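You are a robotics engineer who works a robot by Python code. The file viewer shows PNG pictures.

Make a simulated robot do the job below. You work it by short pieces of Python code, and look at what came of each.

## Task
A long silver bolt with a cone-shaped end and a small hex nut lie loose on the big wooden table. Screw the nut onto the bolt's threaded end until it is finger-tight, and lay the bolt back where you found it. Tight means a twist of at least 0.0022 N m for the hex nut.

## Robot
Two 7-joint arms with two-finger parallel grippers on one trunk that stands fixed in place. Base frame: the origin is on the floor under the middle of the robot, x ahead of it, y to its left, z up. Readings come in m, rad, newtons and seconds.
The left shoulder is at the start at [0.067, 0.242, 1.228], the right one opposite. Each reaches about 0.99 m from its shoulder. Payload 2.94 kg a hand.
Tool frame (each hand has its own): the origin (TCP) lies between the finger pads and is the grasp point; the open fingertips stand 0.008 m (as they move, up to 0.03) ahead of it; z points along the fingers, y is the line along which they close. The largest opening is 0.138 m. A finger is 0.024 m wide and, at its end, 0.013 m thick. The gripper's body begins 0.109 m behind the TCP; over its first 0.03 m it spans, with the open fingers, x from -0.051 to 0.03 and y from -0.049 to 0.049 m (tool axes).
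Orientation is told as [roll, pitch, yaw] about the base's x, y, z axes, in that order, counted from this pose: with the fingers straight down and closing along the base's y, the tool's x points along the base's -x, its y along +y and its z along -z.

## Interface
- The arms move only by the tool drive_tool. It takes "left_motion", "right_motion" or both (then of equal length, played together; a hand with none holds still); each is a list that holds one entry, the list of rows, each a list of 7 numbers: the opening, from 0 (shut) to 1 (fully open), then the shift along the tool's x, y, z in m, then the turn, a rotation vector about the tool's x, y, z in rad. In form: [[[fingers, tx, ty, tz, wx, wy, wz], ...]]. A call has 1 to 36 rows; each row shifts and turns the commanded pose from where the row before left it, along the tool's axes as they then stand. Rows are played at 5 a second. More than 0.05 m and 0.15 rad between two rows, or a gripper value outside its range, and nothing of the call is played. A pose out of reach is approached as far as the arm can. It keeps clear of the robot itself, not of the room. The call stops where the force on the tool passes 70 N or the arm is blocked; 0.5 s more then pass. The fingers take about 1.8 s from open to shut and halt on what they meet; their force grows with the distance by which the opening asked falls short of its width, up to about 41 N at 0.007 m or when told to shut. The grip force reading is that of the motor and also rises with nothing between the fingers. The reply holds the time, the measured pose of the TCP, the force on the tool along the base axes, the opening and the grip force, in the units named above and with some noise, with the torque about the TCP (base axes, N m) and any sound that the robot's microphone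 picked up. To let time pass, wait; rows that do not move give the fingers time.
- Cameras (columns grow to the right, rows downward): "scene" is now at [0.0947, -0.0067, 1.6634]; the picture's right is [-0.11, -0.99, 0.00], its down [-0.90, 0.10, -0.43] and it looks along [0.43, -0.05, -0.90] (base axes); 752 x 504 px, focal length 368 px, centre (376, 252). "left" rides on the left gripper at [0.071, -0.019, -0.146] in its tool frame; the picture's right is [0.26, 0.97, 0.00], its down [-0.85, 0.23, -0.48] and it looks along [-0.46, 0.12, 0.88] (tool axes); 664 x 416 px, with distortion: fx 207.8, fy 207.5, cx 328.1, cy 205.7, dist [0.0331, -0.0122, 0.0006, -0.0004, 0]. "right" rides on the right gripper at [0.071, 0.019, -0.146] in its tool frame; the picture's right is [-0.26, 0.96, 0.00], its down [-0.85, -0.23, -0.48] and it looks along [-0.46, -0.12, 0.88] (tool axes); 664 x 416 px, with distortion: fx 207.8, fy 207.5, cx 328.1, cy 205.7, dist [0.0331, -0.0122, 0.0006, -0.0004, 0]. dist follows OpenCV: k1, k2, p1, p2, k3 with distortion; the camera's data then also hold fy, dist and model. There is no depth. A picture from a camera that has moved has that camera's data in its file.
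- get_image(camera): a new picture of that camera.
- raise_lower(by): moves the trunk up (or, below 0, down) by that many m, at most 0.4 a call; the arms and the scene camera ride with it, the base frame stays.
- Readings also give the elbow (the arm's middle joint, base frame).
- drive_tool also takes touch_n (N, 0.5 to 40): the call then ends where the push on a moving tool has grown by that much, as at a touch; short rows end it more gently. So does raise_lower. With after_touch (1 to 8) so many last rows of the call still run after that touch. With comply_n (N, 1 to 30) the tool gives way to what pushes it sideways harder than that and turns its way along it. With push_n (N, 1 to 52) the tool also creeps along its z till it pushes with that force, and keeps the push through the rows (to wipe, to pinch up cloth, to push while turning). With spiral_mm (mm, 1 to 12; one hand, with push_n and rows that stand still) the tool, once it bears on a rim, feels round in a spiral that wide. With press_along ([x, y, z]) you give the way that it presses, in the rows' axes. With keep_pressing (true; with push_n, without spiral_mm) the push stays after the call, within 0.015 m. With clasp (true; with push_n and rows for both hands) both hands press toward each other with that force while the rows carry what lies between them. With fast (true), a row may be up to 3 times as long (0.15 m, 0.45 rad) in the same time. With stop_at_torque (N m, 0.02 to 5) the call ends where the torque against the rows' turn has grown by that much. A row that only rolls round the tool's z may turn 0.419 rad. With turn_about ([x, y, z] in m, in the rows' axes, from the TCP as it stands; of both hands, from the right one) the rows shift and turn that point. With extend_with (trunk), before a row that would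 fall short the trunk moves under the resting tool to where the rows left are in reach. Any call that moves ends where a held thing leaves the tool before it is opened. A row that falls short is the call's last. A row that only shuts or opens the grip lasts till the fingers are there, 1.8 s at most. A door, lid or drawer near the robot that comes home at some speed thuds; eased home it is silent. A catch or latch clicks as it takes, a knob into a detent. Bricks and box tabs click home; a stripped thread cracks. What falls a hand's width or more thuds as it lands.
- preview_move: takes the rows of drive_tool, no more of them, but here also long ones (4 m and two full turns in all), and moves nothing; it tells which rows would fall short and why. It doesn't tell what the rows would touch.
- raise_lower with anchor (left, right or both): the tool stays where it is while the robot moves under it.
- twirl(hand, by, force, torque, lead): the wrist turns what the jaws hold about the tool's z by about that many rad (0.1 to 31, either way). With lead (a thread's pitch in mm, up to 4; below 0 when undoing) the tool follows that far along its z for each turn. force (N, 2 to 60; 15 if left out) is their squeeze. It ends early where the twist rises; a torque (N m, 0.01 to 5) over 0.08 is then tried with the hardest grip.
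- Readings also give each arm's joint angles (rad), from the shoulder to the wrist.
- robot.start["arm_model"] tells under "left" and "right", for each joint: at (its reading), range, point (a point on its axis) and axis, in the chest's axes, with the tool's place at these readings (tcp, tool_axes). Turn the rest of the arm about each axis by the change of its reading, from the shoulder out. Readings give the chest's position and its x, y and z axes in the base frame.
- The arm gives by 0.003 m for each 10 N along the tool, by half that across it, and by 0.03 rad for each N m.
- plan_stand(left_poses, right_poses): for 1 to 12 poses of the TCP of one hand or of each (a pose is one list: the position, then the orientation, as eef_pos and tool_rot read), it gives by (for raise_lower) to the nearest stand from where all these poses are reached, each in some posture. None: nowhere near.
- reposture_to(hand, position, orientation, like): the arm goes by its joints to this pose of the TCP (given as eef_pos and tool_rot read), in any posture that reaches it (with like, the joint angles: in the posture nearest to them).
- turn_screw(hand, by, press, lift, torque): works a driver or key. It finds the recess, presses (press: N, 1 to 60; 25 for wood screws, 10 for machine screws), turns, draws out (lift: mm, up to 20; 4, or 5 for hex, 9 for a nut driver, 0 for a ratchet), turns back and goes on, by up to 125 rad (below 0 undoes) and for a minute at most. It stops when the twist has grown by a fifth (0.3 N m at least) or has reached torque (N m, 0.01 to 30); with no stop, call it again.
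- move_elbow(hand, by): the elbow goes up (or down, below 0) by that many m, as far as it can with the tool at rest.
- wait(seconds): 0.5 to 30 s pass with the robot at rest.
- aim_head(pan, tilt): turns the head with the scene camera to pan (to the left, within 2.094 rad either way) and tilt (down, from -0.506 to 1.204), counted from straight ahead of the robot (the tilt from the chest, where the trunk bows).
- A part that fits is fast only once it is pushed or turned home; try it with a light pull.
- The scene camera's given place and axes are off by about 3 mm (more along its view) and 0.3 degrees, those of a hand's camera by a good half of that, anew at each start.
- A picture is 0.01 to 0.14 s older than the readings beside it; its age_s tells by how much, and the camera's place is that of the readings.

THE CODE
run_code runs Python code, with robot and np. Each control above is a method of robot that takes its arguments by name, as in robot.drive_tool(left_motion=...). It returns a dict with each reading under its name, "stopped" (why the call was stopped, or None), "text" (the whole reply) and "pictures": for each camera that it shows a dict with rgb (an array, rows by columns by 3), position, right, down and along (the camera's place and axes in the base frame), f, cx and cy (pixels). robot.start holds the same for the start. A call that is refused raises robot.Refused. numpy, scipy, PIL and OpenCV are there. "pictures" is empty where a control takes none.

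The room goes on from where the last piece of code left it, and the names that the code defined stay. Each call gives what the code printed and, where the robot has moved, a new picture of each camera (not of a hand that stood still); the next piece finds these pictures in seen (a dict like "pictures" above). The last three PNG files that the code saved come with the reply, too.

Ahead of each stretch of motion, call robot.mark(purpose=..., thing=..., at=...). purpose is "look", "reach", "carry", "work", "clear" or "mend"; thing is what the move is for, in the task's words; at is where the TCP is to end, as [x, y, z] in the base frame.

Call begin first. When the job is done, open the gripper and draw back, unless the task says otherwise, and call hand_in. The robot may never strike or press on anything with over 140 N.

Request:
begin()

```text
The code runs in /workdir/runs/start0.
clock: 0.0
left_eef_pos: [0.652, 0.2709, 1.2042]
left_tool_rot: [0.001, 0.001, -0.001]
left_force: [-0.1, 0.1, 0.4]
left_moment: [-0.01, -0.01, 0.02]
left_opening: 0.1381
left_grip_force: 0.2
left_joint angles: [1.639, 0.998, -0.915, 1.436, 1.716, -2.011, 0.853]
left_elbow: [0.3737, 0.4422, 1.3121]
right_eef_pos: [0.6102, -0.235, 1.2266]
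right_tool_rot: [-0.001, -0.001, 0.0]
right_force: [-0.3, 0.2, 0.7]
right_moment: [-0.02, -0.02, 0.01]
right_opening: 0.1377
right_grip_force: 0.0
right_joint angles: [1.731, 1.018, -1.037, 1.176, -1.452, 1.998, -2.552]
right_elbow: [0.3685, -0.437, 1.3383]
trunk travel left (down, up): [-0.379, 0.355]
chest position: [0.0254, 0.001, 1.2083]
chest axes: [[0.9977, -0.0004, -0.0677], [0.0004, 1.0, 0.0], [0.0677, 0.0, 0.9977]]
head pan, tilt: [-0.108, 1.122]
at 0 s; pictures: scene, right, left
```

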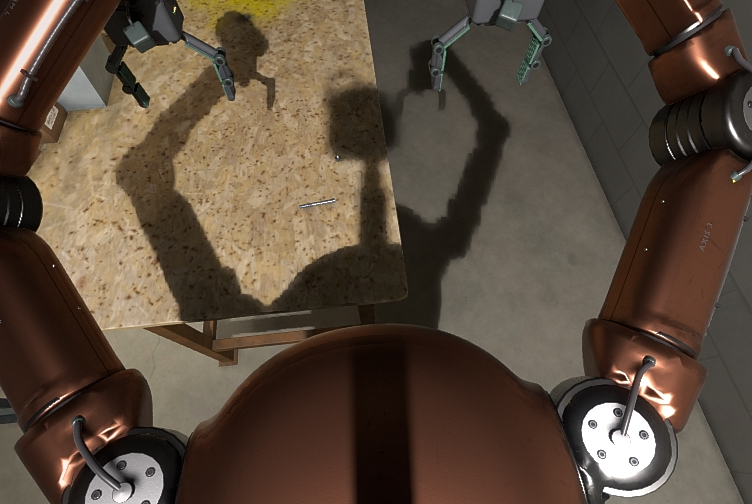

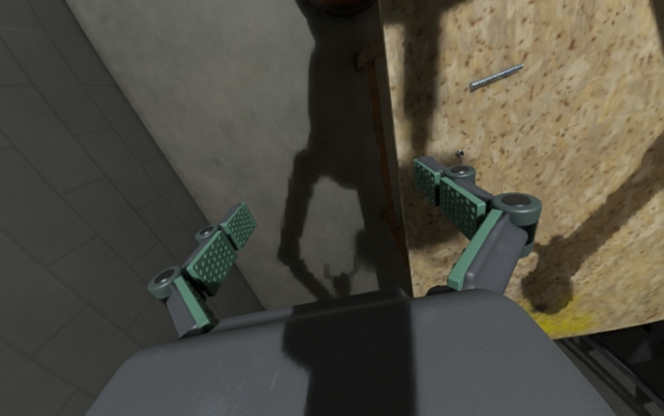

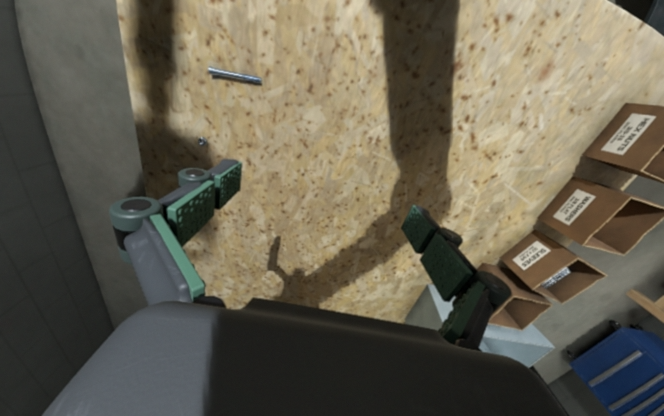

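```python
import cv2, pickle
from PIL import Image
S=robot.start
print(S.keys())
for k,v in S['pictures'].items():
    print(k,{a:(b if a!='rgb' else b.shape) for a,b in v.items()})
print(S['arm_model'])
def crop(p,c,r,s,name):
    im=p['rgb']; x,y=c
    x0=max(0,int(x-r)); y0=max(0,int(y-r))
    sub=im[y0:int(y+r),x0:int(x+r)]
    o=cv2.resize(sub,None,fx=s,fy=s,interpolation=cv2.INTER_CUBIC)
    Image.fromarray(o).save(name); print(name,x0,y0,s)
P=S['pictures']
crop(P['scene'],(322,185),45,10,'a.png')
crop(P['left'],(228,105),55,8,'b.png')
crop(P['right'],(490,110),55,8,'c.png')
```

```text
dict_keys(['stopped', 'text', 'clock', 'left_eef_pos', 'left_tool_rot', 'left_force', 'left_moment', 'left_opening', 'left_grip_force', 'left_joint angles', 'left_elbow', 'right_eef_pos', 'right_tool_rot', 'right_force', 'right_moment', 'right_opening', 'right_grip_force', 'right_joint angles', 'right_elbow', 'trunk travel left (down, up)', 'chest position', 'chest axes', 'head pan, tilt', 'pictures', 'arm_model'])
scene {'position': array([ 0.0947, -0.0067,  1.6634]), 'right': array([-0.1084, -0.9941,  0.    ]), 'down': array([-0.8963,  0.0977, -0.4326]), 'along': array([ 0.43  , -0.0469, -0.9016]), 'f': 368.4, 'cx': 376.0, 'cy': 252.0, 'age_s': 0.029, 'rgb': (504, 752, 3)}
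right {'position': array([ 0.5393, -0.2152,  1.3723]), 'right': array([ 2.620e-01,  9.651e-01, -6.000e-04]), 'down': array([ 0.8493, -0.2302,  0.475 ]), 'along': array([ 0.4582, -0.125 , -0.88  ]), 'f': 207.8, 'cx': 328.1, 'cy': 205.7, 'fy': 207.5, 'dist': array([ 0.0331, -0.0122,  0.0006, -0.0004,  0.    ]), 'model': 'radial', 'age_s': 0.019, 'rgb': (416, 664, 3)}
left {'position': array([0.5804, 0.2516, 1.3502]), 'right': array([-2.621e-01,  9.650e-01,  9.000e-04]), 'down': array([0.8494, 0.2303, 0.4748]), 'along': array([ 0.4581,  0.1253, -0.8801]), 'f': 207.8, 'cx': 328.1, 'cy': 205.7, 'fy': 207.5, 'dist': array([ 0.0331, -0.0122,  0.0006, -0.0004,  0.    ]), 'model': 'radial', 'age_s': 0.027, 'rgb': (416, 664, 3)}
{'left': {'at': [1.63886, 0.99833, -0.91385, 1.43553, 1.71653, -2.0101, 0.85294], 'range': [[-1.15192, 2.96706], [-0.40143, 2.56563], [-2.56563, 2.56563], [0.03491, 2.51327], [-2.86234, 2.86234], [-2.00713, 2.00713], [-3.00197, 3.00197]], 'point': [[0.0195, 0.1749, 0.0001], [0.0413, 0.242, 0.0224], [0.1271, 0.3092, 0.0494], [0.3421, 0.4418, 0.1261], [0.4266, 0.3885, 0.1832], [0.6086, 0.2713, 0.2957], [0.6123, 0.2713, 0.2408]], 'axis': [[0.0001, -0.9553, -0.2955], [-0.0684, -0.2948, 0.9531], [-0.764, -0.5989, -0.2401], [0.4459, -0.2212, -0.8673], [-0.565, 0.6819, -0.4644], [-0.7516, -0.6577, -0.0513], [-0.0679, -0.0003, 0.9977]], 'slides': [False, False, False, False, False, False, False], 'tcp': [0.6261, 0.2714, 0.0393], 'tool_axes': [[-0.9977, 0.0002, -0.0679], [0.0001, 1.0, 0.0003], [0.0679, 0.0003, -0.9977]]}, 'right': {'at': [1.73102, 1.01753, -1.03725, 1.1767, -1.45176, 1.99788, -2.55097], 'range': [[-1.15192, 2.96706], [-0.40143, 2.56563], [-2.56563, 2.56563], [0.03491, 2.51327], [-2.86234, 2.86234], [-2.00713, 2.00713], [-3.00197, 3.00197]], 'point':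 [[0.0195, -0.1749, 0.0001], [0.0411, -0.2414, 0.0243], [0.1246, -0.308, 0.0591], [0.3346, -0.4381, 0.1521], [0.4309, -0.4091, 0.208], [0.5653, -0.2357, 0.3147], [0.569, -0.2357, 0.2598]], 'axis': [[-0.0001, -0.9553, 0.2955], [0.16, -0.2917, -0.943], [0.7437, -0.5926, 0.3095], [-0.4679, -0.1307, 0.8741], [0.7265, 0.5063, 0.4646], [-0.5553, 0.8308, -0.0371], [0.0675, 0.0006, -0.9977]], 'slides': [False, False, False, False, False, False, False], 'tcp': [0.5826, -0.2356, 0.0583], 'tool_axes': [[-0.9977, 0.0004, -0.0675], [0.0003, 1.0, 0.0006], [0.0675, 0.0006, -0.9977]]}}
a.png 277 140 10
b.png 173 50 8
c.png 435 55 8
at 0 s; pictures: a.png, b.png, c.png
```

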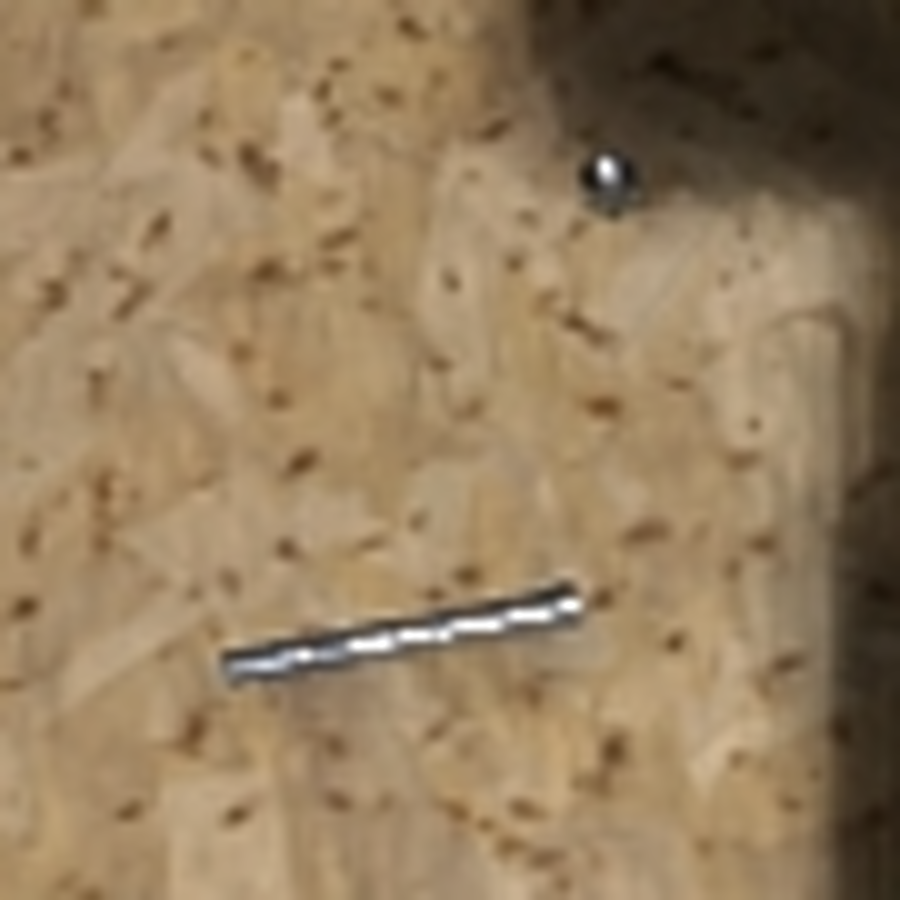

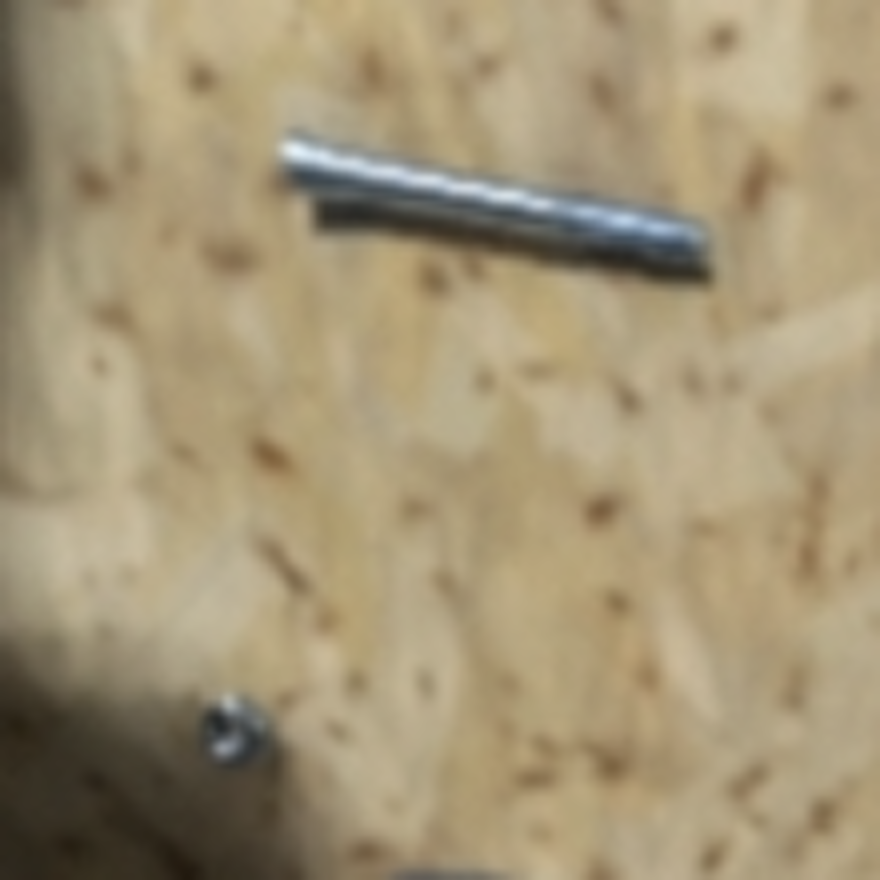

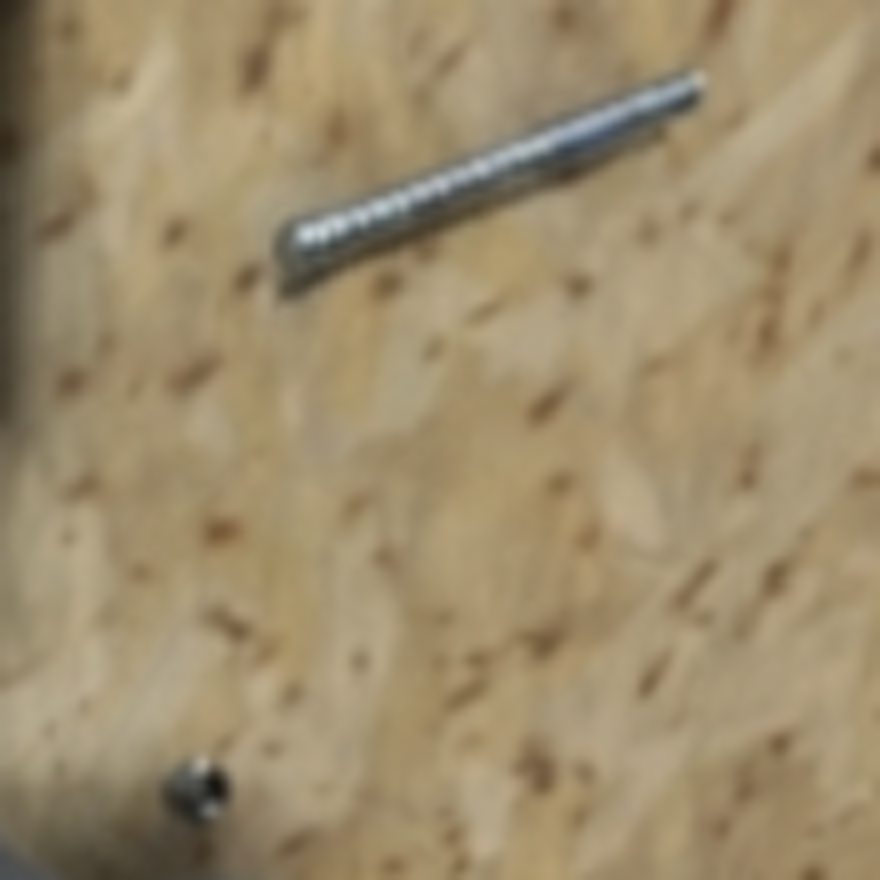

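```python
def ray(p,uv):
    u,v=uv
    if 'dist' in p:
        K=np.array([[p['f'],0,p['cx']],[0,p['fy'],p['cy']],[0,0,1]])
        x,y=cv2.undistortPointsIter(np.array([[[u,v]]],float),K,np.array(p['dist']),None,None,(3,100,1e-9))[0,0]
    else:
        x=(u-p['cx'])/p['f']; y=(v-p['cy'])/p['f']
    d=x*np.array(p['right'])+y*np.array(p['down'])+np.array(p['along'])
    return np.array(p['position']),d/np.linalg.norm(d)
def proj(p,X):
    X=np.atleast_2d(X)-np.array(p['position'])
    c=np.stack([X@p['right'],X@p['down'],X@p['along']],1)
    if 'dist' in p:
        K=np.array([[p['f'],0,p['cx']],[0,p['fy'],p['cy']],[0,0,1]])
        return cv2.projectPoints(c,np.zeros(3),np.zeros(3),K,np.array(p['dist']))[0][:,0]
    return np.stack([p['cx']+p['f']*c[:,0]/c[:,2],p['cy']+p['f']*c[:,1]/c[:,2]],1)
def tri(rs):
    A=np.zeros((3,3));b=np.zeros(3)
    for o,d in rs:
        M=np.eye(3)-np.outer(d,d);A+=M;b+=M@o
    X=np.linalg.solve(A,b)
    return X,[round(float(np.linalg.norm(np.cross(X-o,d))),4) for o,d in rs]
def onz(p,uv,z):
    o,d=ray(p,uv); return o+d*(z-o[2])/d[2]
def cp(x0,y0,s,u,v): return (x0+u/s-.5,y0+v/s-.5)
np.set_printoptions(precision=4,suppress=True)
pts={'nut':((609,181),(233,732),(199,790)),'thick':((582,603),(284,156),(283,243)),'thin':((222,669),(708,244),(703,84)),
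'spot1':((603,406),(268,455),(218,530)),'spot2':((301,462),(600,511),(547,404)),'spot3':((467,575),(434,278),(387,286)),'spot4':((645,532),(230,257),(193,378))}
for k,(a,b,c) in pts.items():
    rs=[ray(P['scene'],cp(277,140,10,*a)),ray(P['left'],cp(173,50,8,*b)),ray(P['right'],cp(435,55,8,*c))]
    print(k,tri(rs),tri(rs[1:]))
```

```text
nut (array([0.7284, 0.0274, 0.9159]), [0.0037, 0.0025, 0.0028]) (array([0.7283, 0.0297, 0.9157]), [0.0017, 0.0017])
thick (array([0.5995, 0.0414, 0.9174]), [0.0031, 0.0024, 0.0026]) (array([0.5993, 0.0433, 0.917 ]), [0.0017, 0.0017])
thin (array([0.5915, 0.1296, 0.9163]), [0.0045, 0.0029, 0.0027]) (array([0.5915, 0.1324, 0.9164]), [0.0013, 0.0013])
spot1 (array([0.6624, 0.0334, 0.9098]), [0.0035, 0.0023, 0.0025]) (array([0.6622, 0.0355, 0.9093]), [0.0015, 0.0015])
spot2 (array([0.6536, 0.1093, 0.9102]), [0.0037, 0.0026, 0.0025]) (array([0.6534, 0.1116, 0.9097]), [0.0014, 0.0014])
spot3 (array([0.6155, 0.0696, 0.9101]), [0.0035, 0.0022, 0.002]) (array([0.6153, 0.0718, 0.9096]), [0.0008, 0.0008])
spot4 (array([0.6236, 0.0257, 0.91  ]), [0.0036, 0.0022, 0.0022]) (array([0.6235, 0.028 , 0.9097]), [0.0008, 0.0008])
at 0 s; pictures: none, as the robot has not moved
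```

```python
def avg(cam,n=8):
    ps=[robot.get_image(camera=cam)['pictures'][cam] for i in range(n)]
    p=dict(ps[-1]); p['rgbf']=np.mean([q['rgb'].astype(float) for q in ps],0); p['rgb']=np.clip(p['rgbf']+.5,0,255).astype(np.uint8)
    for k in ('position','right','down','along'): p[k]=np.mean([q[k] for q in ps],0)
    return p
A0={c:avg(c) for c in ('scene','left','right')}
def crop2(p,c,rx,ry,s,name=None,gain=1):
    im=p.get('rgbf',p['rgb']).astype(np.float32); x,y=c
    x0=max(0,int(x-rx)); y0=max(0,int(y-ry))
    sub=im[y0:y0+2*ry,x0:x0+2*rx]
    o=np.clip(cv2.resize(sub,None,fx=s,fy=s,interpolation=cv2.INTER_LANCZOS4)*gain,0,255).astype(np.uint8)
    if name: Image.fromarray(o).save(name); print(name,x0,y0,s)
    return o,x0,y0
o=[crop2(A0['scene'],(317,203),24,8,21)[0],crop2(A0['left'],(235,75),36,14,14)[0],crop2(A0['right'],(496,77),36,18,14)[0]]
Image.fromarray(np.vstack(o)).save('a.png')
o=crop2(A0['left'],(580,200),84,110,5)[0]
Image.fromarray(o).rotate(130,expand=True,resample=Image.BICUBIC).save('b.png')
```

```text
at 0 s; pictures: a.png, b.png
```

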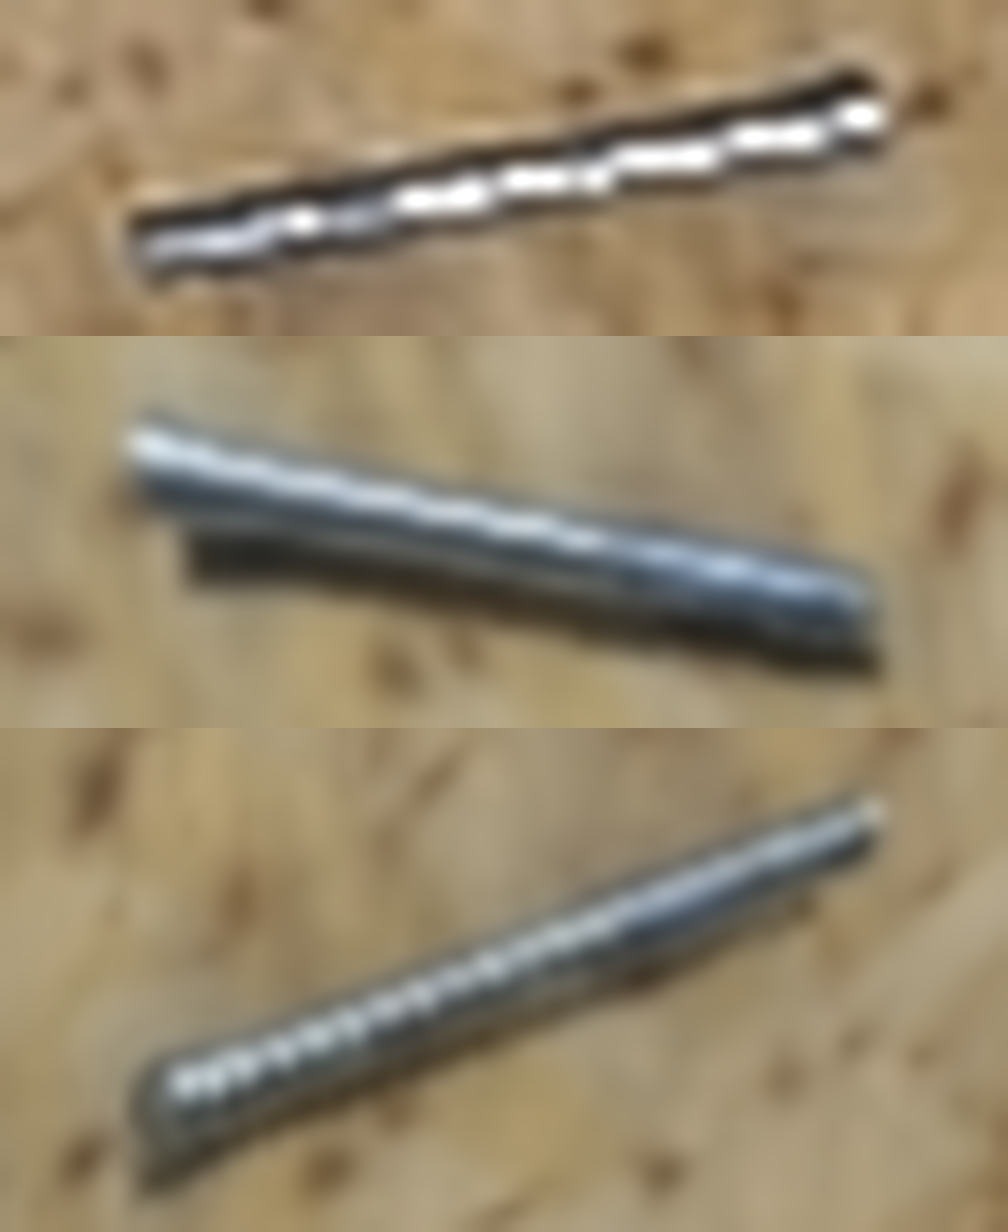

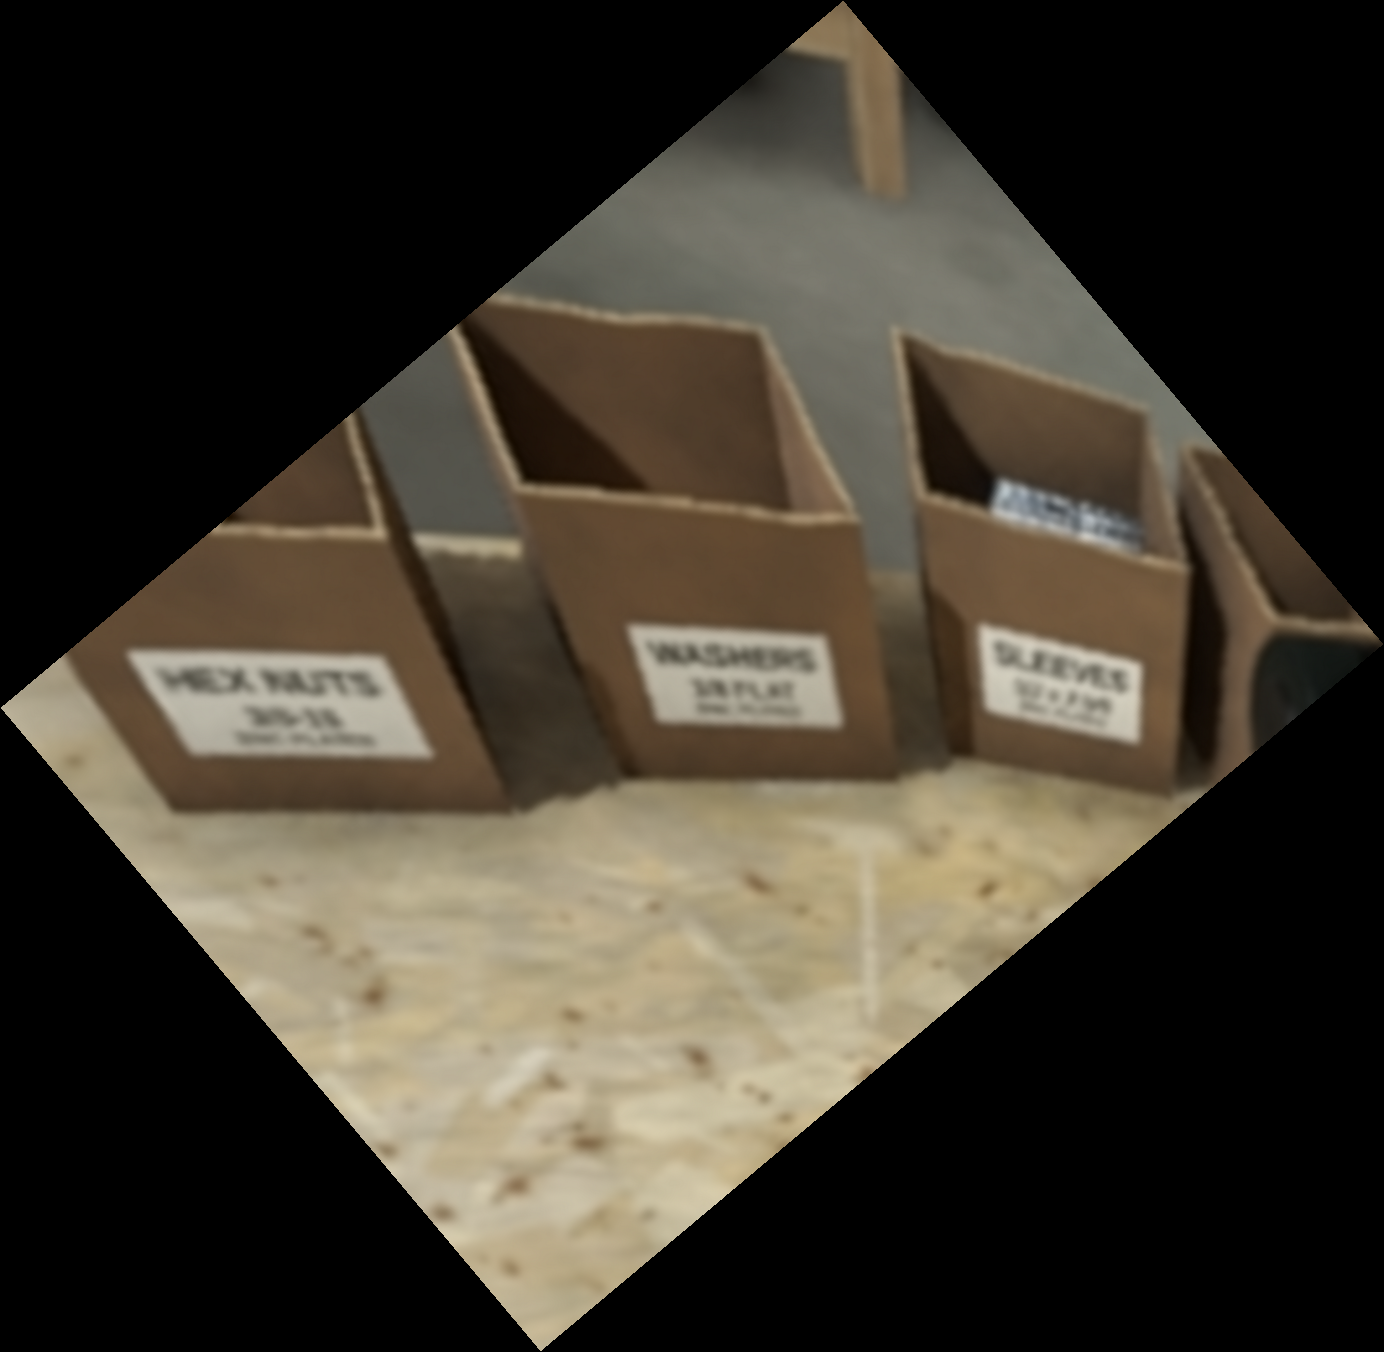

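```python
from scipy.spatial.transform import Rotation as Rot, Slerp
R0=np.diag([-1.,1,-1])
def RM(rpy): return Rot.from_euler('xyz',rpy).as_matrix()@R0
def RPY(R): return Rot.from_matrix(R@R0).as_euler('xyz')
last=dict(S)
def upd(r):
    last.update({k:v for k,v in r.items() if k!='pictures'}); return r
def pose(h,r=None):
    r=r or last
    return np.array(r[h+'_eef_pos'],float),RM(r[h+'_tool_rot'])
def rows_from(p0,Ra,poses,gs):
    rows=[];p,R=p0,Ra
    for (q,Q),g in zip(poses,gs):
        rows.append([float(g)]+[float(x) for x in R.T@(q-p)]+[float(x) for x in Rot.from_matrix(R.T@Q).as_rotvec()]); p,R=q,Q
    return rows
def ease(n):
    t=np.arange(1,n+1)/n; return .5-.5*np.cos(np.pi*t)
def line(p0,Ra,p1,Rb,n):
    w=Rot.from_matrix(Ra.T@Rb).as_rotvec()
    return [(p0+(p1-p0)*s,Ra@Rot.from_rotvec(w*s).as_matrix()) for s in ease(n)]
def go_rows(h,p1,Rb,n,g0,g1=None,frm=None):
    p0,Ra=frm or pose(h); g1=g0 if g1 is None else g1
    gs=g0+(g1-g0)*np.minimum(1,np.arange(1,n+1)/(0.8*n))
    return rows_from(p0,Ra,line(p0,Ra,np.array(p1,float),Rb,n),gs)
cone=np.array([0.5993,0.0428,0.9165]); tip=np.array([0.5915,0.1315,0.915])
u=(tip-cone);u[2]=0;u/=np.linalg.norm(u)
yawb=np.arctan2(-u[1],-u[0]);print(yawb)
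Rg=RM([0,0,yawb]); pg=cone+u*0.028; pg[2]=0.941
Rw=np.array([[0,0,1.],[1,0,0],[0,1,0]]).T; print(np.linalg.det(Rw),RPY(Rw),Rg)
pw=np.array([0.55,0.05,1.0])
print(robot.plan_stand(left_poses=[[0.728,0.029,0.94,0,0,0],[0.55,0.075,1.11,0,0,0],[0.55,0.075,1.05,0,0,0]],right_poses=[list(pg)+list(RPY(Rg)),list(pw)+list(RPY(Rw))])['text'])
p,R=pose('right')
print(robot.preview_move(right_motion=[rows_from(p,R,[(pg+[0,0,.05],Rg),(pg,Rg),(pg+[0,0,.04],Rg),(pw,Rw)],[.25]*4)])['text'])
p,R=pose('left')
print(robot.preview_move(left_motion=[rows_from(p,R,[(np.array([0.728,0.029,1.0]),R0),(np.array([0.728,0.029,.94]),R0),(np.array([0.65,0.05,1.11]),R0),(np.array([0.55,0.075,1.11]),R0),(np.array([0.55,0.075,1.05]),R0)],[.25]*5)])['text'])
```

```text
-1.4830850838191731
solution.py:74: UserWarning: Gimbal lock detected. Setting third angle to zero since it is not possible to uniquely determine all angles.
1.0 [1.5708 1.5708 0.    ] [[-0.0876  0.9962  0.    ]
 [ 0.9962  0.0876  0.    ]
 [ 0.      0.     -1.    ]]
by: -0.2
every row is in reach
every row is in reach
at 0 s; pictures: scene
```

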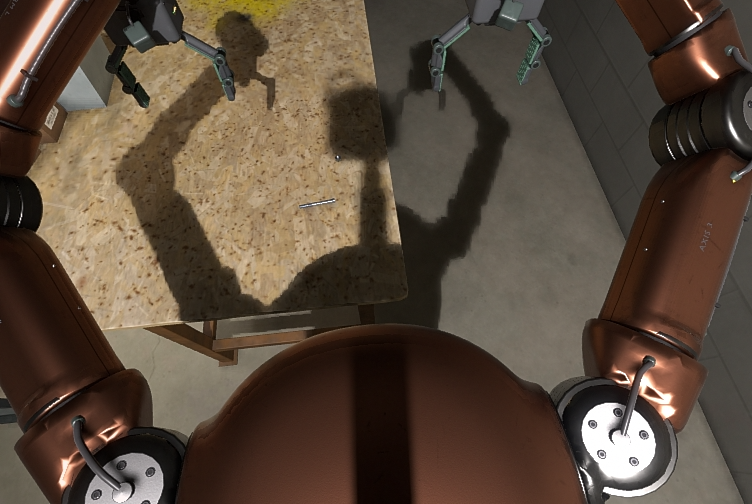

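```python
import warnings; warnings.filterwarnings('ignore')
for q in [[0.728,0.029,0.94,0,0,0],[0.55,0.075,1.11,0,0,0],[0.55,0.075,1.05,0,0,0]]:
    print(q,robot.plan_stand(left_poses=[q])['text'])
for q in [list(pg)+list(RPY(Rg)),list(pw)+list(RPY(Rw))]:
    print(np.array(q),robot.plan_stand(right_poses=[[float(x) for x in q]])['text'])
print(RM(RPY(Rw)))
AM=S['arm_model']
def fk(h,q,allp=False):
    m=AM[h]; R=np.eye(3); t=np.zeros(3); pts=[]
    for i in range(7):
        a=np.array(m['axis'][i]);c=np.array(m['point'][i]); pts.append(R@c+t)
        Q=Rot.from_rotvec(a/np.linalg.norm(a)*(q[i]-m['at'][i])).as_matrix()
        t=t+R@(c-Q@c); R=R@Q
    C=np.array(last['chest axes']).T; c0=np.array(last['chest position'])
    out=(C@(R@np.array(m['tcp'])+t)+c0, C@R@np.array(m['tool_axes']).T)
    return out+([C@x+c0 for x in pts],) if allp else out
print(fk('left',S['left_joint angles'],True))
# table corners
print(onz(A0['scene'],(407,297),.91),onz(A0['scene'],(364,0),.91),onz(A0['scene'],(90,328),.91))
```

```text
[0.728, 0.029, 0.94, 0, 0, 0] by: -0.2
[0.55, 0.075, 1.11, 0, 0, 0] by: 0.0
[0.55, 0.075, 1.05, 0, 0, 0] by: 0.0
[ 0.5968  0.0707  0.941   0.      0.     -1.4831] by: -0.2
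[0.55   0.05   1.     1.5708 1.5708 0.    ] by: 0.0
[[-0.  1. -0.]
 [ 0.  0.  1.]
 [ 1.  0.  0.]]
(array([0.6527, 0.2723, 1.2048]), array([[-1.    ,  0.0008, -0.0006],
       [ 0.0009,  1.    ,  0.0023],
       [ 0.0006,  0.0024, -1.    ]]), [array([0.0449, 0.1759, 1.2071]), array([0.0682, 0.243 , 1.2279]), array([0.1557, 0.3101, 1.249 ]), array([0.3755, 0.4425, 1.3109]), array([0.4637, 0.3891, 1.3621]), array([0.6528, 0.2716, 1.4618]), array([0.6527, 0.2717, 1.4068])])
[ 0.3405 -0.1003  0.91  ] [ 1.3966 -0.1079  0.91  ] [0.345  0.5598 0.91  ]
at 0 s; pictures: scene
```

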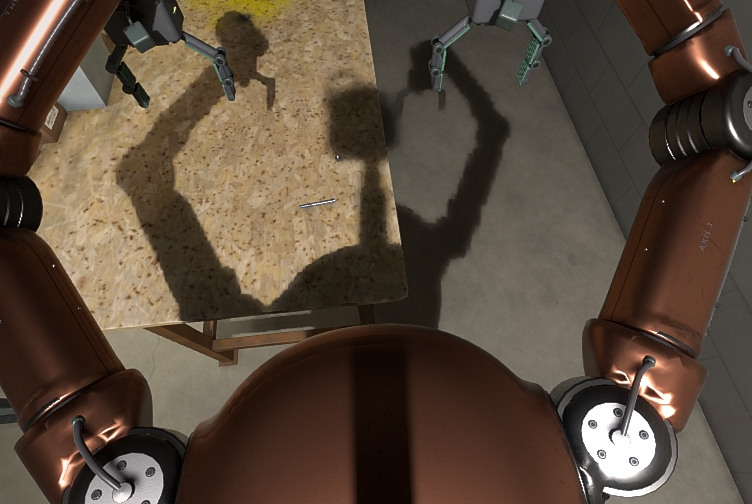

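```python
p,R=pose('right')
for d in ([0,0,-.02],[0,.03,0],[0,.06,0],[.03,0,0],[0,0,-.06]):
    print('R',d,robot.preview_move(right_motion=[rows_from(p,R,[(pg+[0,0,.05],Rg),(pg+d,Rg)],[.25]*2)])['text'])
p,R=pose('left'); pn=np.array([0.728,0.029,.94])
for d in ([0,0,-.02],[0,-.03,0],[0,-.06,0],[.02,0,0],[0,0,-.06]):
    print('L',d,robot.preview_move(left_motion=[rows_from(p,R,[(pn+[0,0,.05],R0),(pn+d,R0)],[.25]*2)])['text'])
for z in (.94,.97,1.0,1.04,1.08,1.12):
    print(z,robot.plan_stand(left_poses=[[.728,.029,z,0,0,0]])['text'],robot.plan_stand(right_poses=[[.5968,.07,z,0,0,-1.483]])['text'])
```

```text
R [0, 0, -0.02] every row is in reach
R [0, 0.03, 0] every row is in reach
R [0, 0.06, 0] every row is in reach
R [0.03, 0, 0] every row is in reach
R [0, 0, -0.06] every row is in reach
L [0, 0, -0.02] every row is in reach
L [0, -0.03, 0] every row is in reach
L [0, -0.06, 0] every row is in reach
L [0.02, 0, 0] every row is in reach
L [0, 0, -0.06] every row is in reach
0.94 by: -0.2 by: -0.2
0.97 by: -0.2 by: -0.1
1.0 by: -0.1 by: -0.1
1.04 by: -0.1 by: 0.0
1.08 by: None by: 0.0
1.12 by: None by: 0.0
at 0 s; pictures: scene
```

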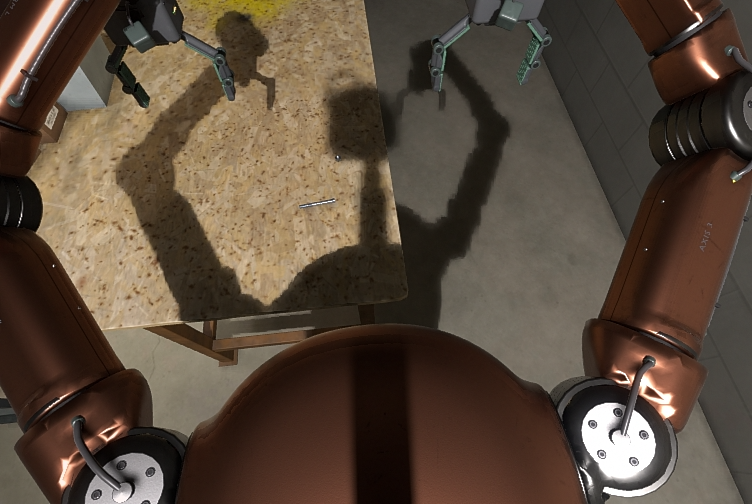

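```python
def show(r):
    upd(r); print(r['text']); return r
ph=pg.copy(); ph[2]=0.98
robot.mark(purpose='reach',thing='long silver bolt',at=[float(x) for x in pg])
r=show(robot.drive_tool(right_motion=[go_rows('right',ph,Rg,18,1.0,0.2)]))
```

```text
clock: 4.2
left_eef_pos: [0.6519, 0.2712, 1.2044]
left_tool_rot: [0.001, 0.001, -0.001]
left_force: [0.2, 0.7, 0.2]
left_moment: [0.03, -0.03, -0.01]
left_opening: 0.1381
left_grip_force: 0.0
left_joint angles: [1.641, 0.998, -0.913, 1.435, 1.717, -2.011, 0.852]
left_elbow: [0.3724, 0.4397, 1.3118]
right_eef_pos: [0.5964, 0.0705, 0.9804]
right_tool_rot: [-0.004, 0.002, -1.479]
right_force: [-0.5, -0.3, 0.0]
right_moment: [-0.02, 0.01, -0.01]
right_opening: 0.0269
right_grip_force: 0.0
right_joint angles: [1.723, 0.428, -1.454, 1.101, -1.386, 1.471, -0.656]
right_elbow: [0.4418, -0.2387, 1.268]
right joints allow a turn about the tool's z of: [3.665, -2.269]
trunk travel left (down, up): [-0.379, 0.355]
chest position: [0.0255, 0.0012, 1.208]
chest axes: [[0.9977, 0.0, -0.0679], [0.0, 1.0, -0.0002], [0.0679, 0.0002, 0.9977]]
head pan, tilt: [-0.108, 1.122]
at 4 s; pictures: scene, right
```

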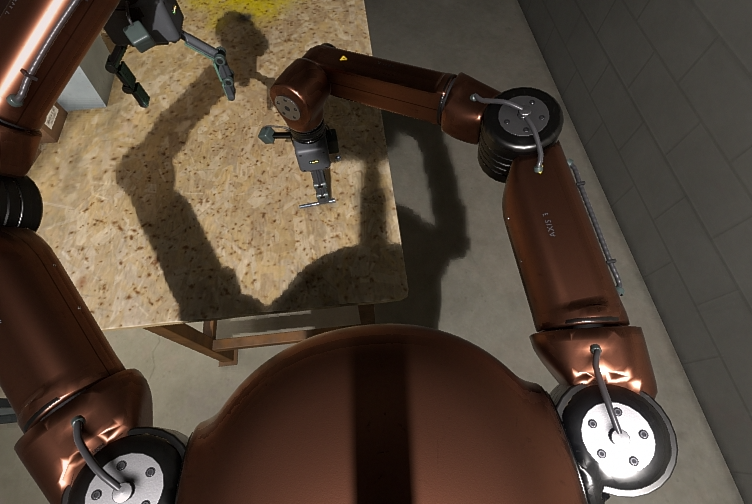

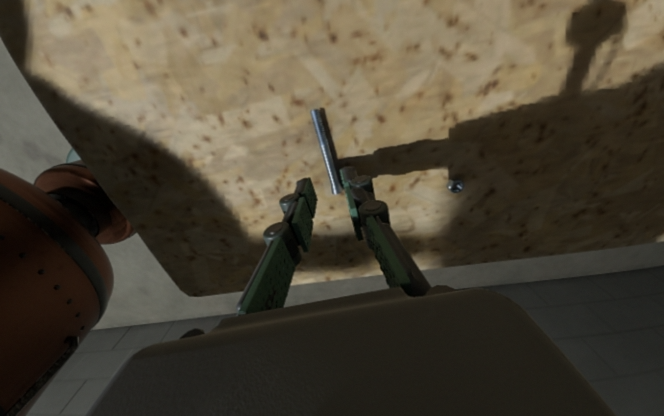

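```python
A1={c:avg(c) for c in ('right','left','scene')}
crop2(A1['right'],(330,170),50,70,9,'a.png',1.6)
crop2(A1['right'],(455,186),16,16,25,'b.png',2.0)
crop2(A1['left'],(215,75),70,60,8,'c.png',1.1);
```

```text
a.png 280 100 9
b.png 439 170 25
c.png 145 15 8
at 4 s; pictures: a.png, b.png, c.png
```

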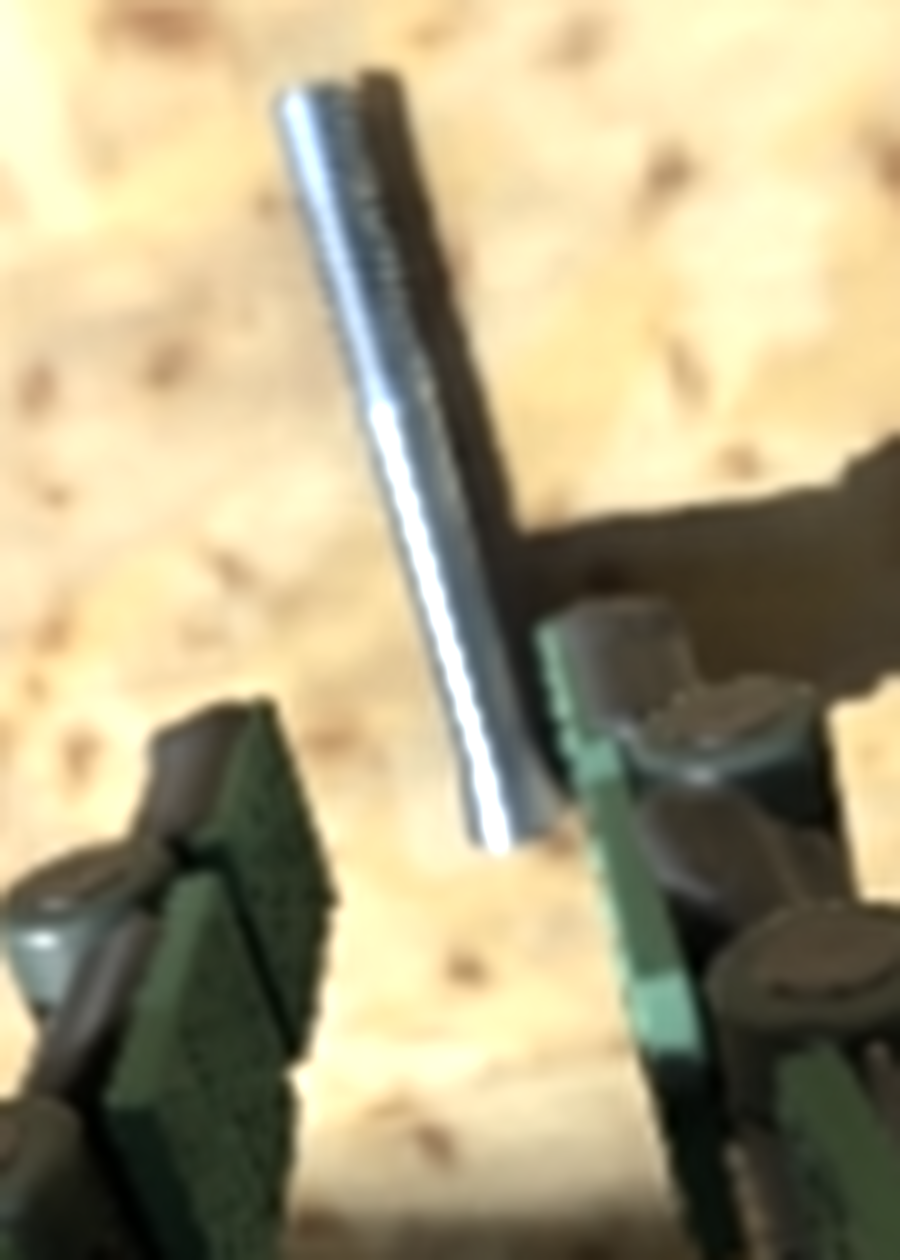

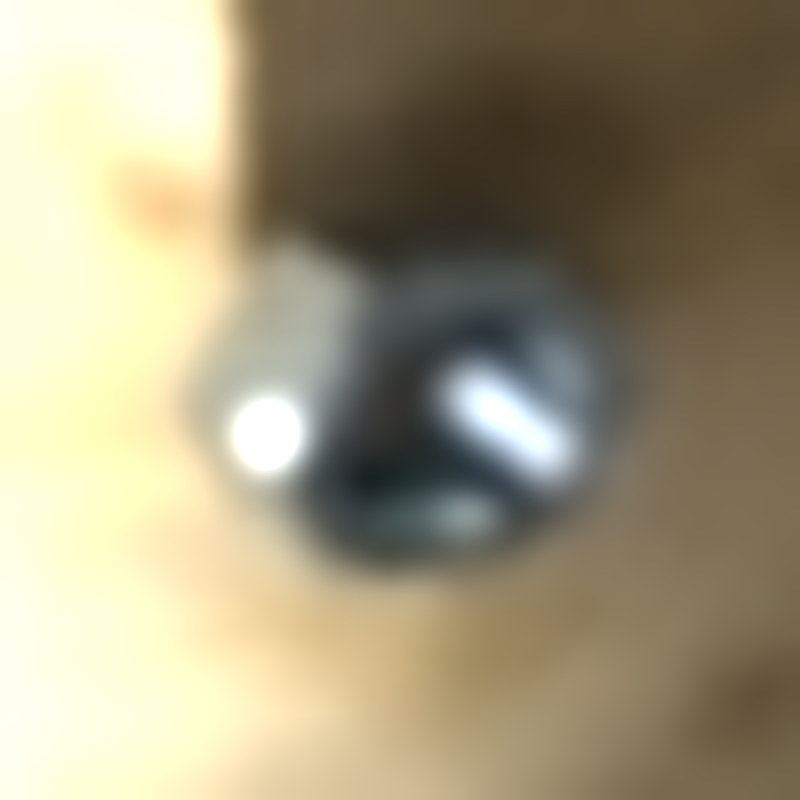

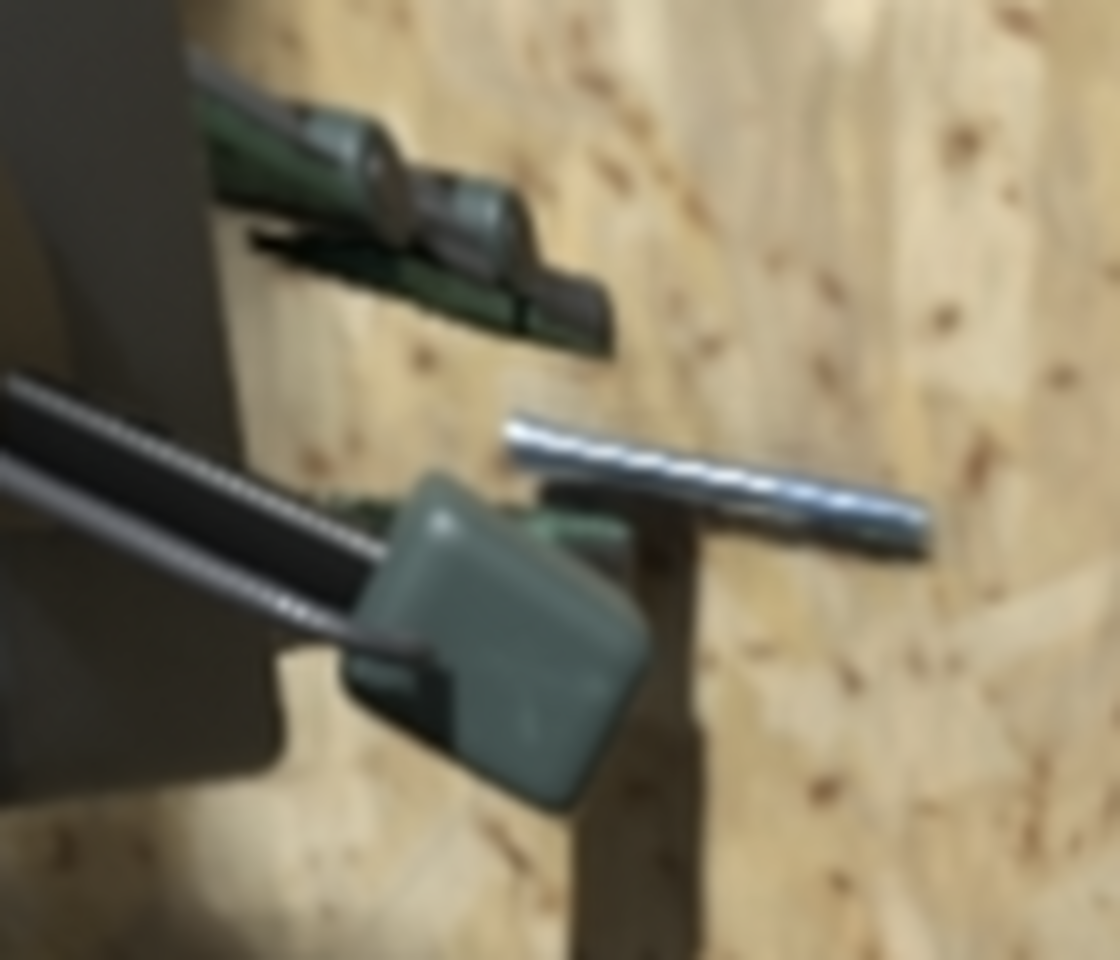

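```python
pr,Rr=pose('right'); p=A1['right']
def c1(u,v): return cp(280,100,9,u,v)
for k,uv in dict(tipL=(273,97),tipR=(358,80),thrL=(362,410),thrR=(436,385),coneL=(470,848),coneR=(560,825),neckL=(452,735),neckR=(520,715)).items():
    print(k,onz(p,c1(*uv),0.9155))
def tool_ray(p,uv,po):
    o,d=ray(p,uv); return po[1].T@(o-po[0]),po[1].T@d
for uv,y in (((271,700),-.0135),((535,632),.0135),((335,900),-.0135)):
    o,d=tool_ray(p,c1(*uv),(pr,Rr)); print([o+d*(z-o[2])/d[2] for z in (0.01,0.02,0.03)])
X,e=tri([ray(p,c1(271,700)),ray(A1['left'],cp(145,15,8,612,358))]); print(Rr.T@(X-pr),e)
X,e=tri([ray(p,c1(535,632)),ray(A1['left'],cp(145,15,8,628,520))]); print(Rr.T@(X-pr),e)
print('nut',onz(p,cp(439,170,25,412,405),.914))
# table-plane rectification and matches for later camera calibration
def rect(p,z,xr=(0.45,0.85),yr=(-0.08,0.32),res=0.0008):
    xs=np.arange(xr[1],xr[0],-res); ys=np.arange(yr[1],yr[0],-res)
    Xg,Yg=np.meshgrid(xs,ys,indexing='ij'); P3=np.stack([Xg,Yg,np.full_like(Xg,z)],-1)
    uv=proj(p,P3.reshape(-1,3)).reshape(len(xs),len(ys),2).astype(np.float32)
    return cv2.remap(p.get('rgbf',p['rgb']).astype(np.float32),uv[...,0],uv[...,1],cv2.INTER_CUBIC),P3,uv
ims=[rect(q,.91)[0] for q in (A0['left'],A0['right'],A1['right'])]
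Image.fromarray(np.clip(np.hstack(ims),0,255).astype(np.uint8)).save('a.png')
```

```text
tipL [0.5881 0.1328 0.9155]
tipR [0.597  0.1328 0.9155]
thrL [0.591  0.1005 0.9155]
thrR [0.5996 0.1017 0.9155]
coneL [0.594  0.0457 0.9155]
coneR [0.6055 0.0469 0.9155]
neckL [0.5943 0.0609 0.9155]
neckR [0.6028 0.062  0.9155]
[array([ 0.0191, -0.0118,  0.01  ]), array([ 0.0157, -0.0138,  0.02  ]), array([ 0.0123, -0.0157,  0.03  ])]
[array([0.019 , 0.0122, 0.01  ]), array([0.0157, 0.0118, 0.02  ]), array([0.0123, 0.0114, 0.03  ])]
[array([-0.0014, -0.0121,  0.01  ]), array([-0.0061, -0.014 ,  0.02  ]), array([-0.0108, -0.016 ,  0.03  ])]
[ 0.0151 -0.0141  0.0197] [0.0008, 0.0008]
[0.0168 0.0119 0.0163] [0.0001, 0.0001]
nut [0.728  0.0316 0.914 ]
at 4 s; pictures: a.png
```

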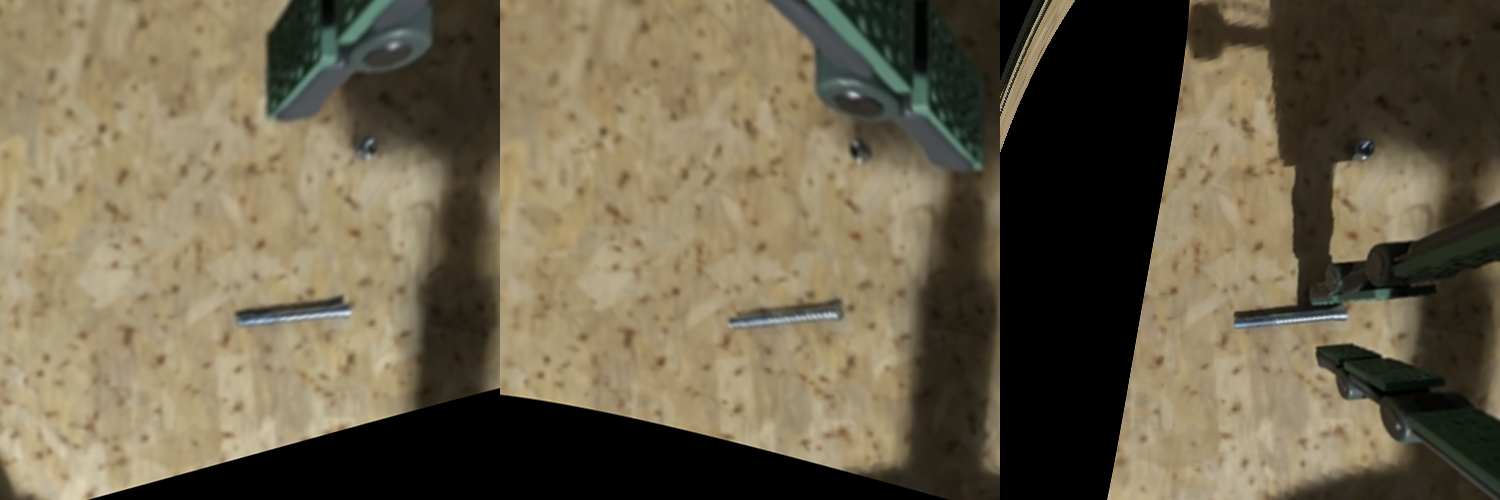

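```python
Rg=RM([0,0,-1.488]); pg=np.array([0.5983,0.0725,0.94])
zs=[0.975,0.970,0.965,0.960,0.955,0.950,0.946,0.943]+list(np.arange(0.9418,0.922,-0.001))
p,R=pose('right')
poses=[]
w=Rot.from_matrix(R.T@Rg).as_rotvec()
for i,z in enumerate(zs):
    s=min(1,(i+1)/4); q=p+(pg-p)*s; q[2]=z
    poses.append((q,R@Rot.from_rotvec(w*s).as_matrix()))
r=show(robot.drive_tool(right_motion=[rows_from(p,R,poses,[.2]*len(zs))],touch_n=2.5))
```

```text
clock: 7.4
left_eef_pos: [0.6518, 0.2712, 1.2044]
left_tool_rot: [0.001, 0.001, -0.001]
left_force: [-0.5, -0.2, 0.5]
left_moment: [0.0, 0.01, 0.02]
left_opening: 0.1381
left_grip_force: 0.1
left_joint angles: [1.641, 0.998, -0.913, 1.435, 1.717, -2.011, 0.852]
left_elbow: [0.3724, 0.4397, 1.3118]
right_eef_pos: [0.5993, 0.0738, 0.9395]
right_tool_rot: [0.002, 0.001, -1.489]
right_force: [-0.6, -0.2, 2.1]
right_moment: [-0.01, 0.03, 0.03]
right_opening: 0.0269
right_grip_force: 0.3
right_joint angles: [1.674, 0.398, -1.48, 1.082, -1.421, 1.419, -0.651]
right_elbow: [0.4429, -0.2335, 1.2446]
right joints allow a turn about the tool's z of: [3.665, -2.269]
trunk travel left (down, up): [-0.379, 0.355]
chest position: [0.0253, 0.0012, 1.208]
chest axes: [[0.9977, 0.0, -0.0678], [0.0, 1.0, -0.0002], [0.0678, 0.0002, 0.9977]]
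head pan, tilt: [-0.108, 1.122]
stopped in row 14 (right hand): the force on the tool changed by as much as was asked; the commanded pose now lies on the row's line, as far along as the tool got
at 7 s; pictures: scene, right
```

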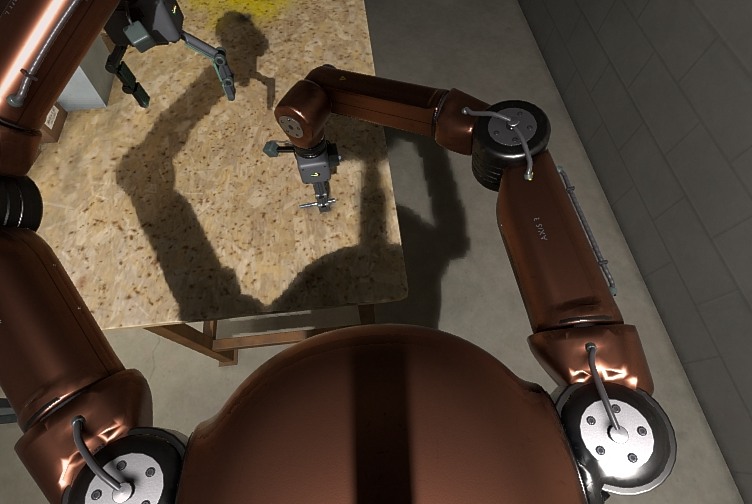

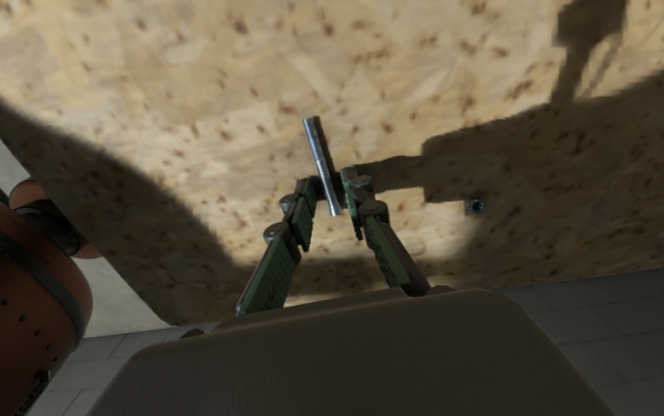

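```python
A2={c:avg(c) for c in ('right','left')}; po2=pose('right')
crop2(A2['right'],(330,170),50,70,9,'a.png',1.5)
crop2(A2['right'],(476,206),16,16,25,'b.png',2.5);
```

```text
a.png 280 100 9
b.png 460 190 25
at 7 s; pictures: a.png, b.png
```

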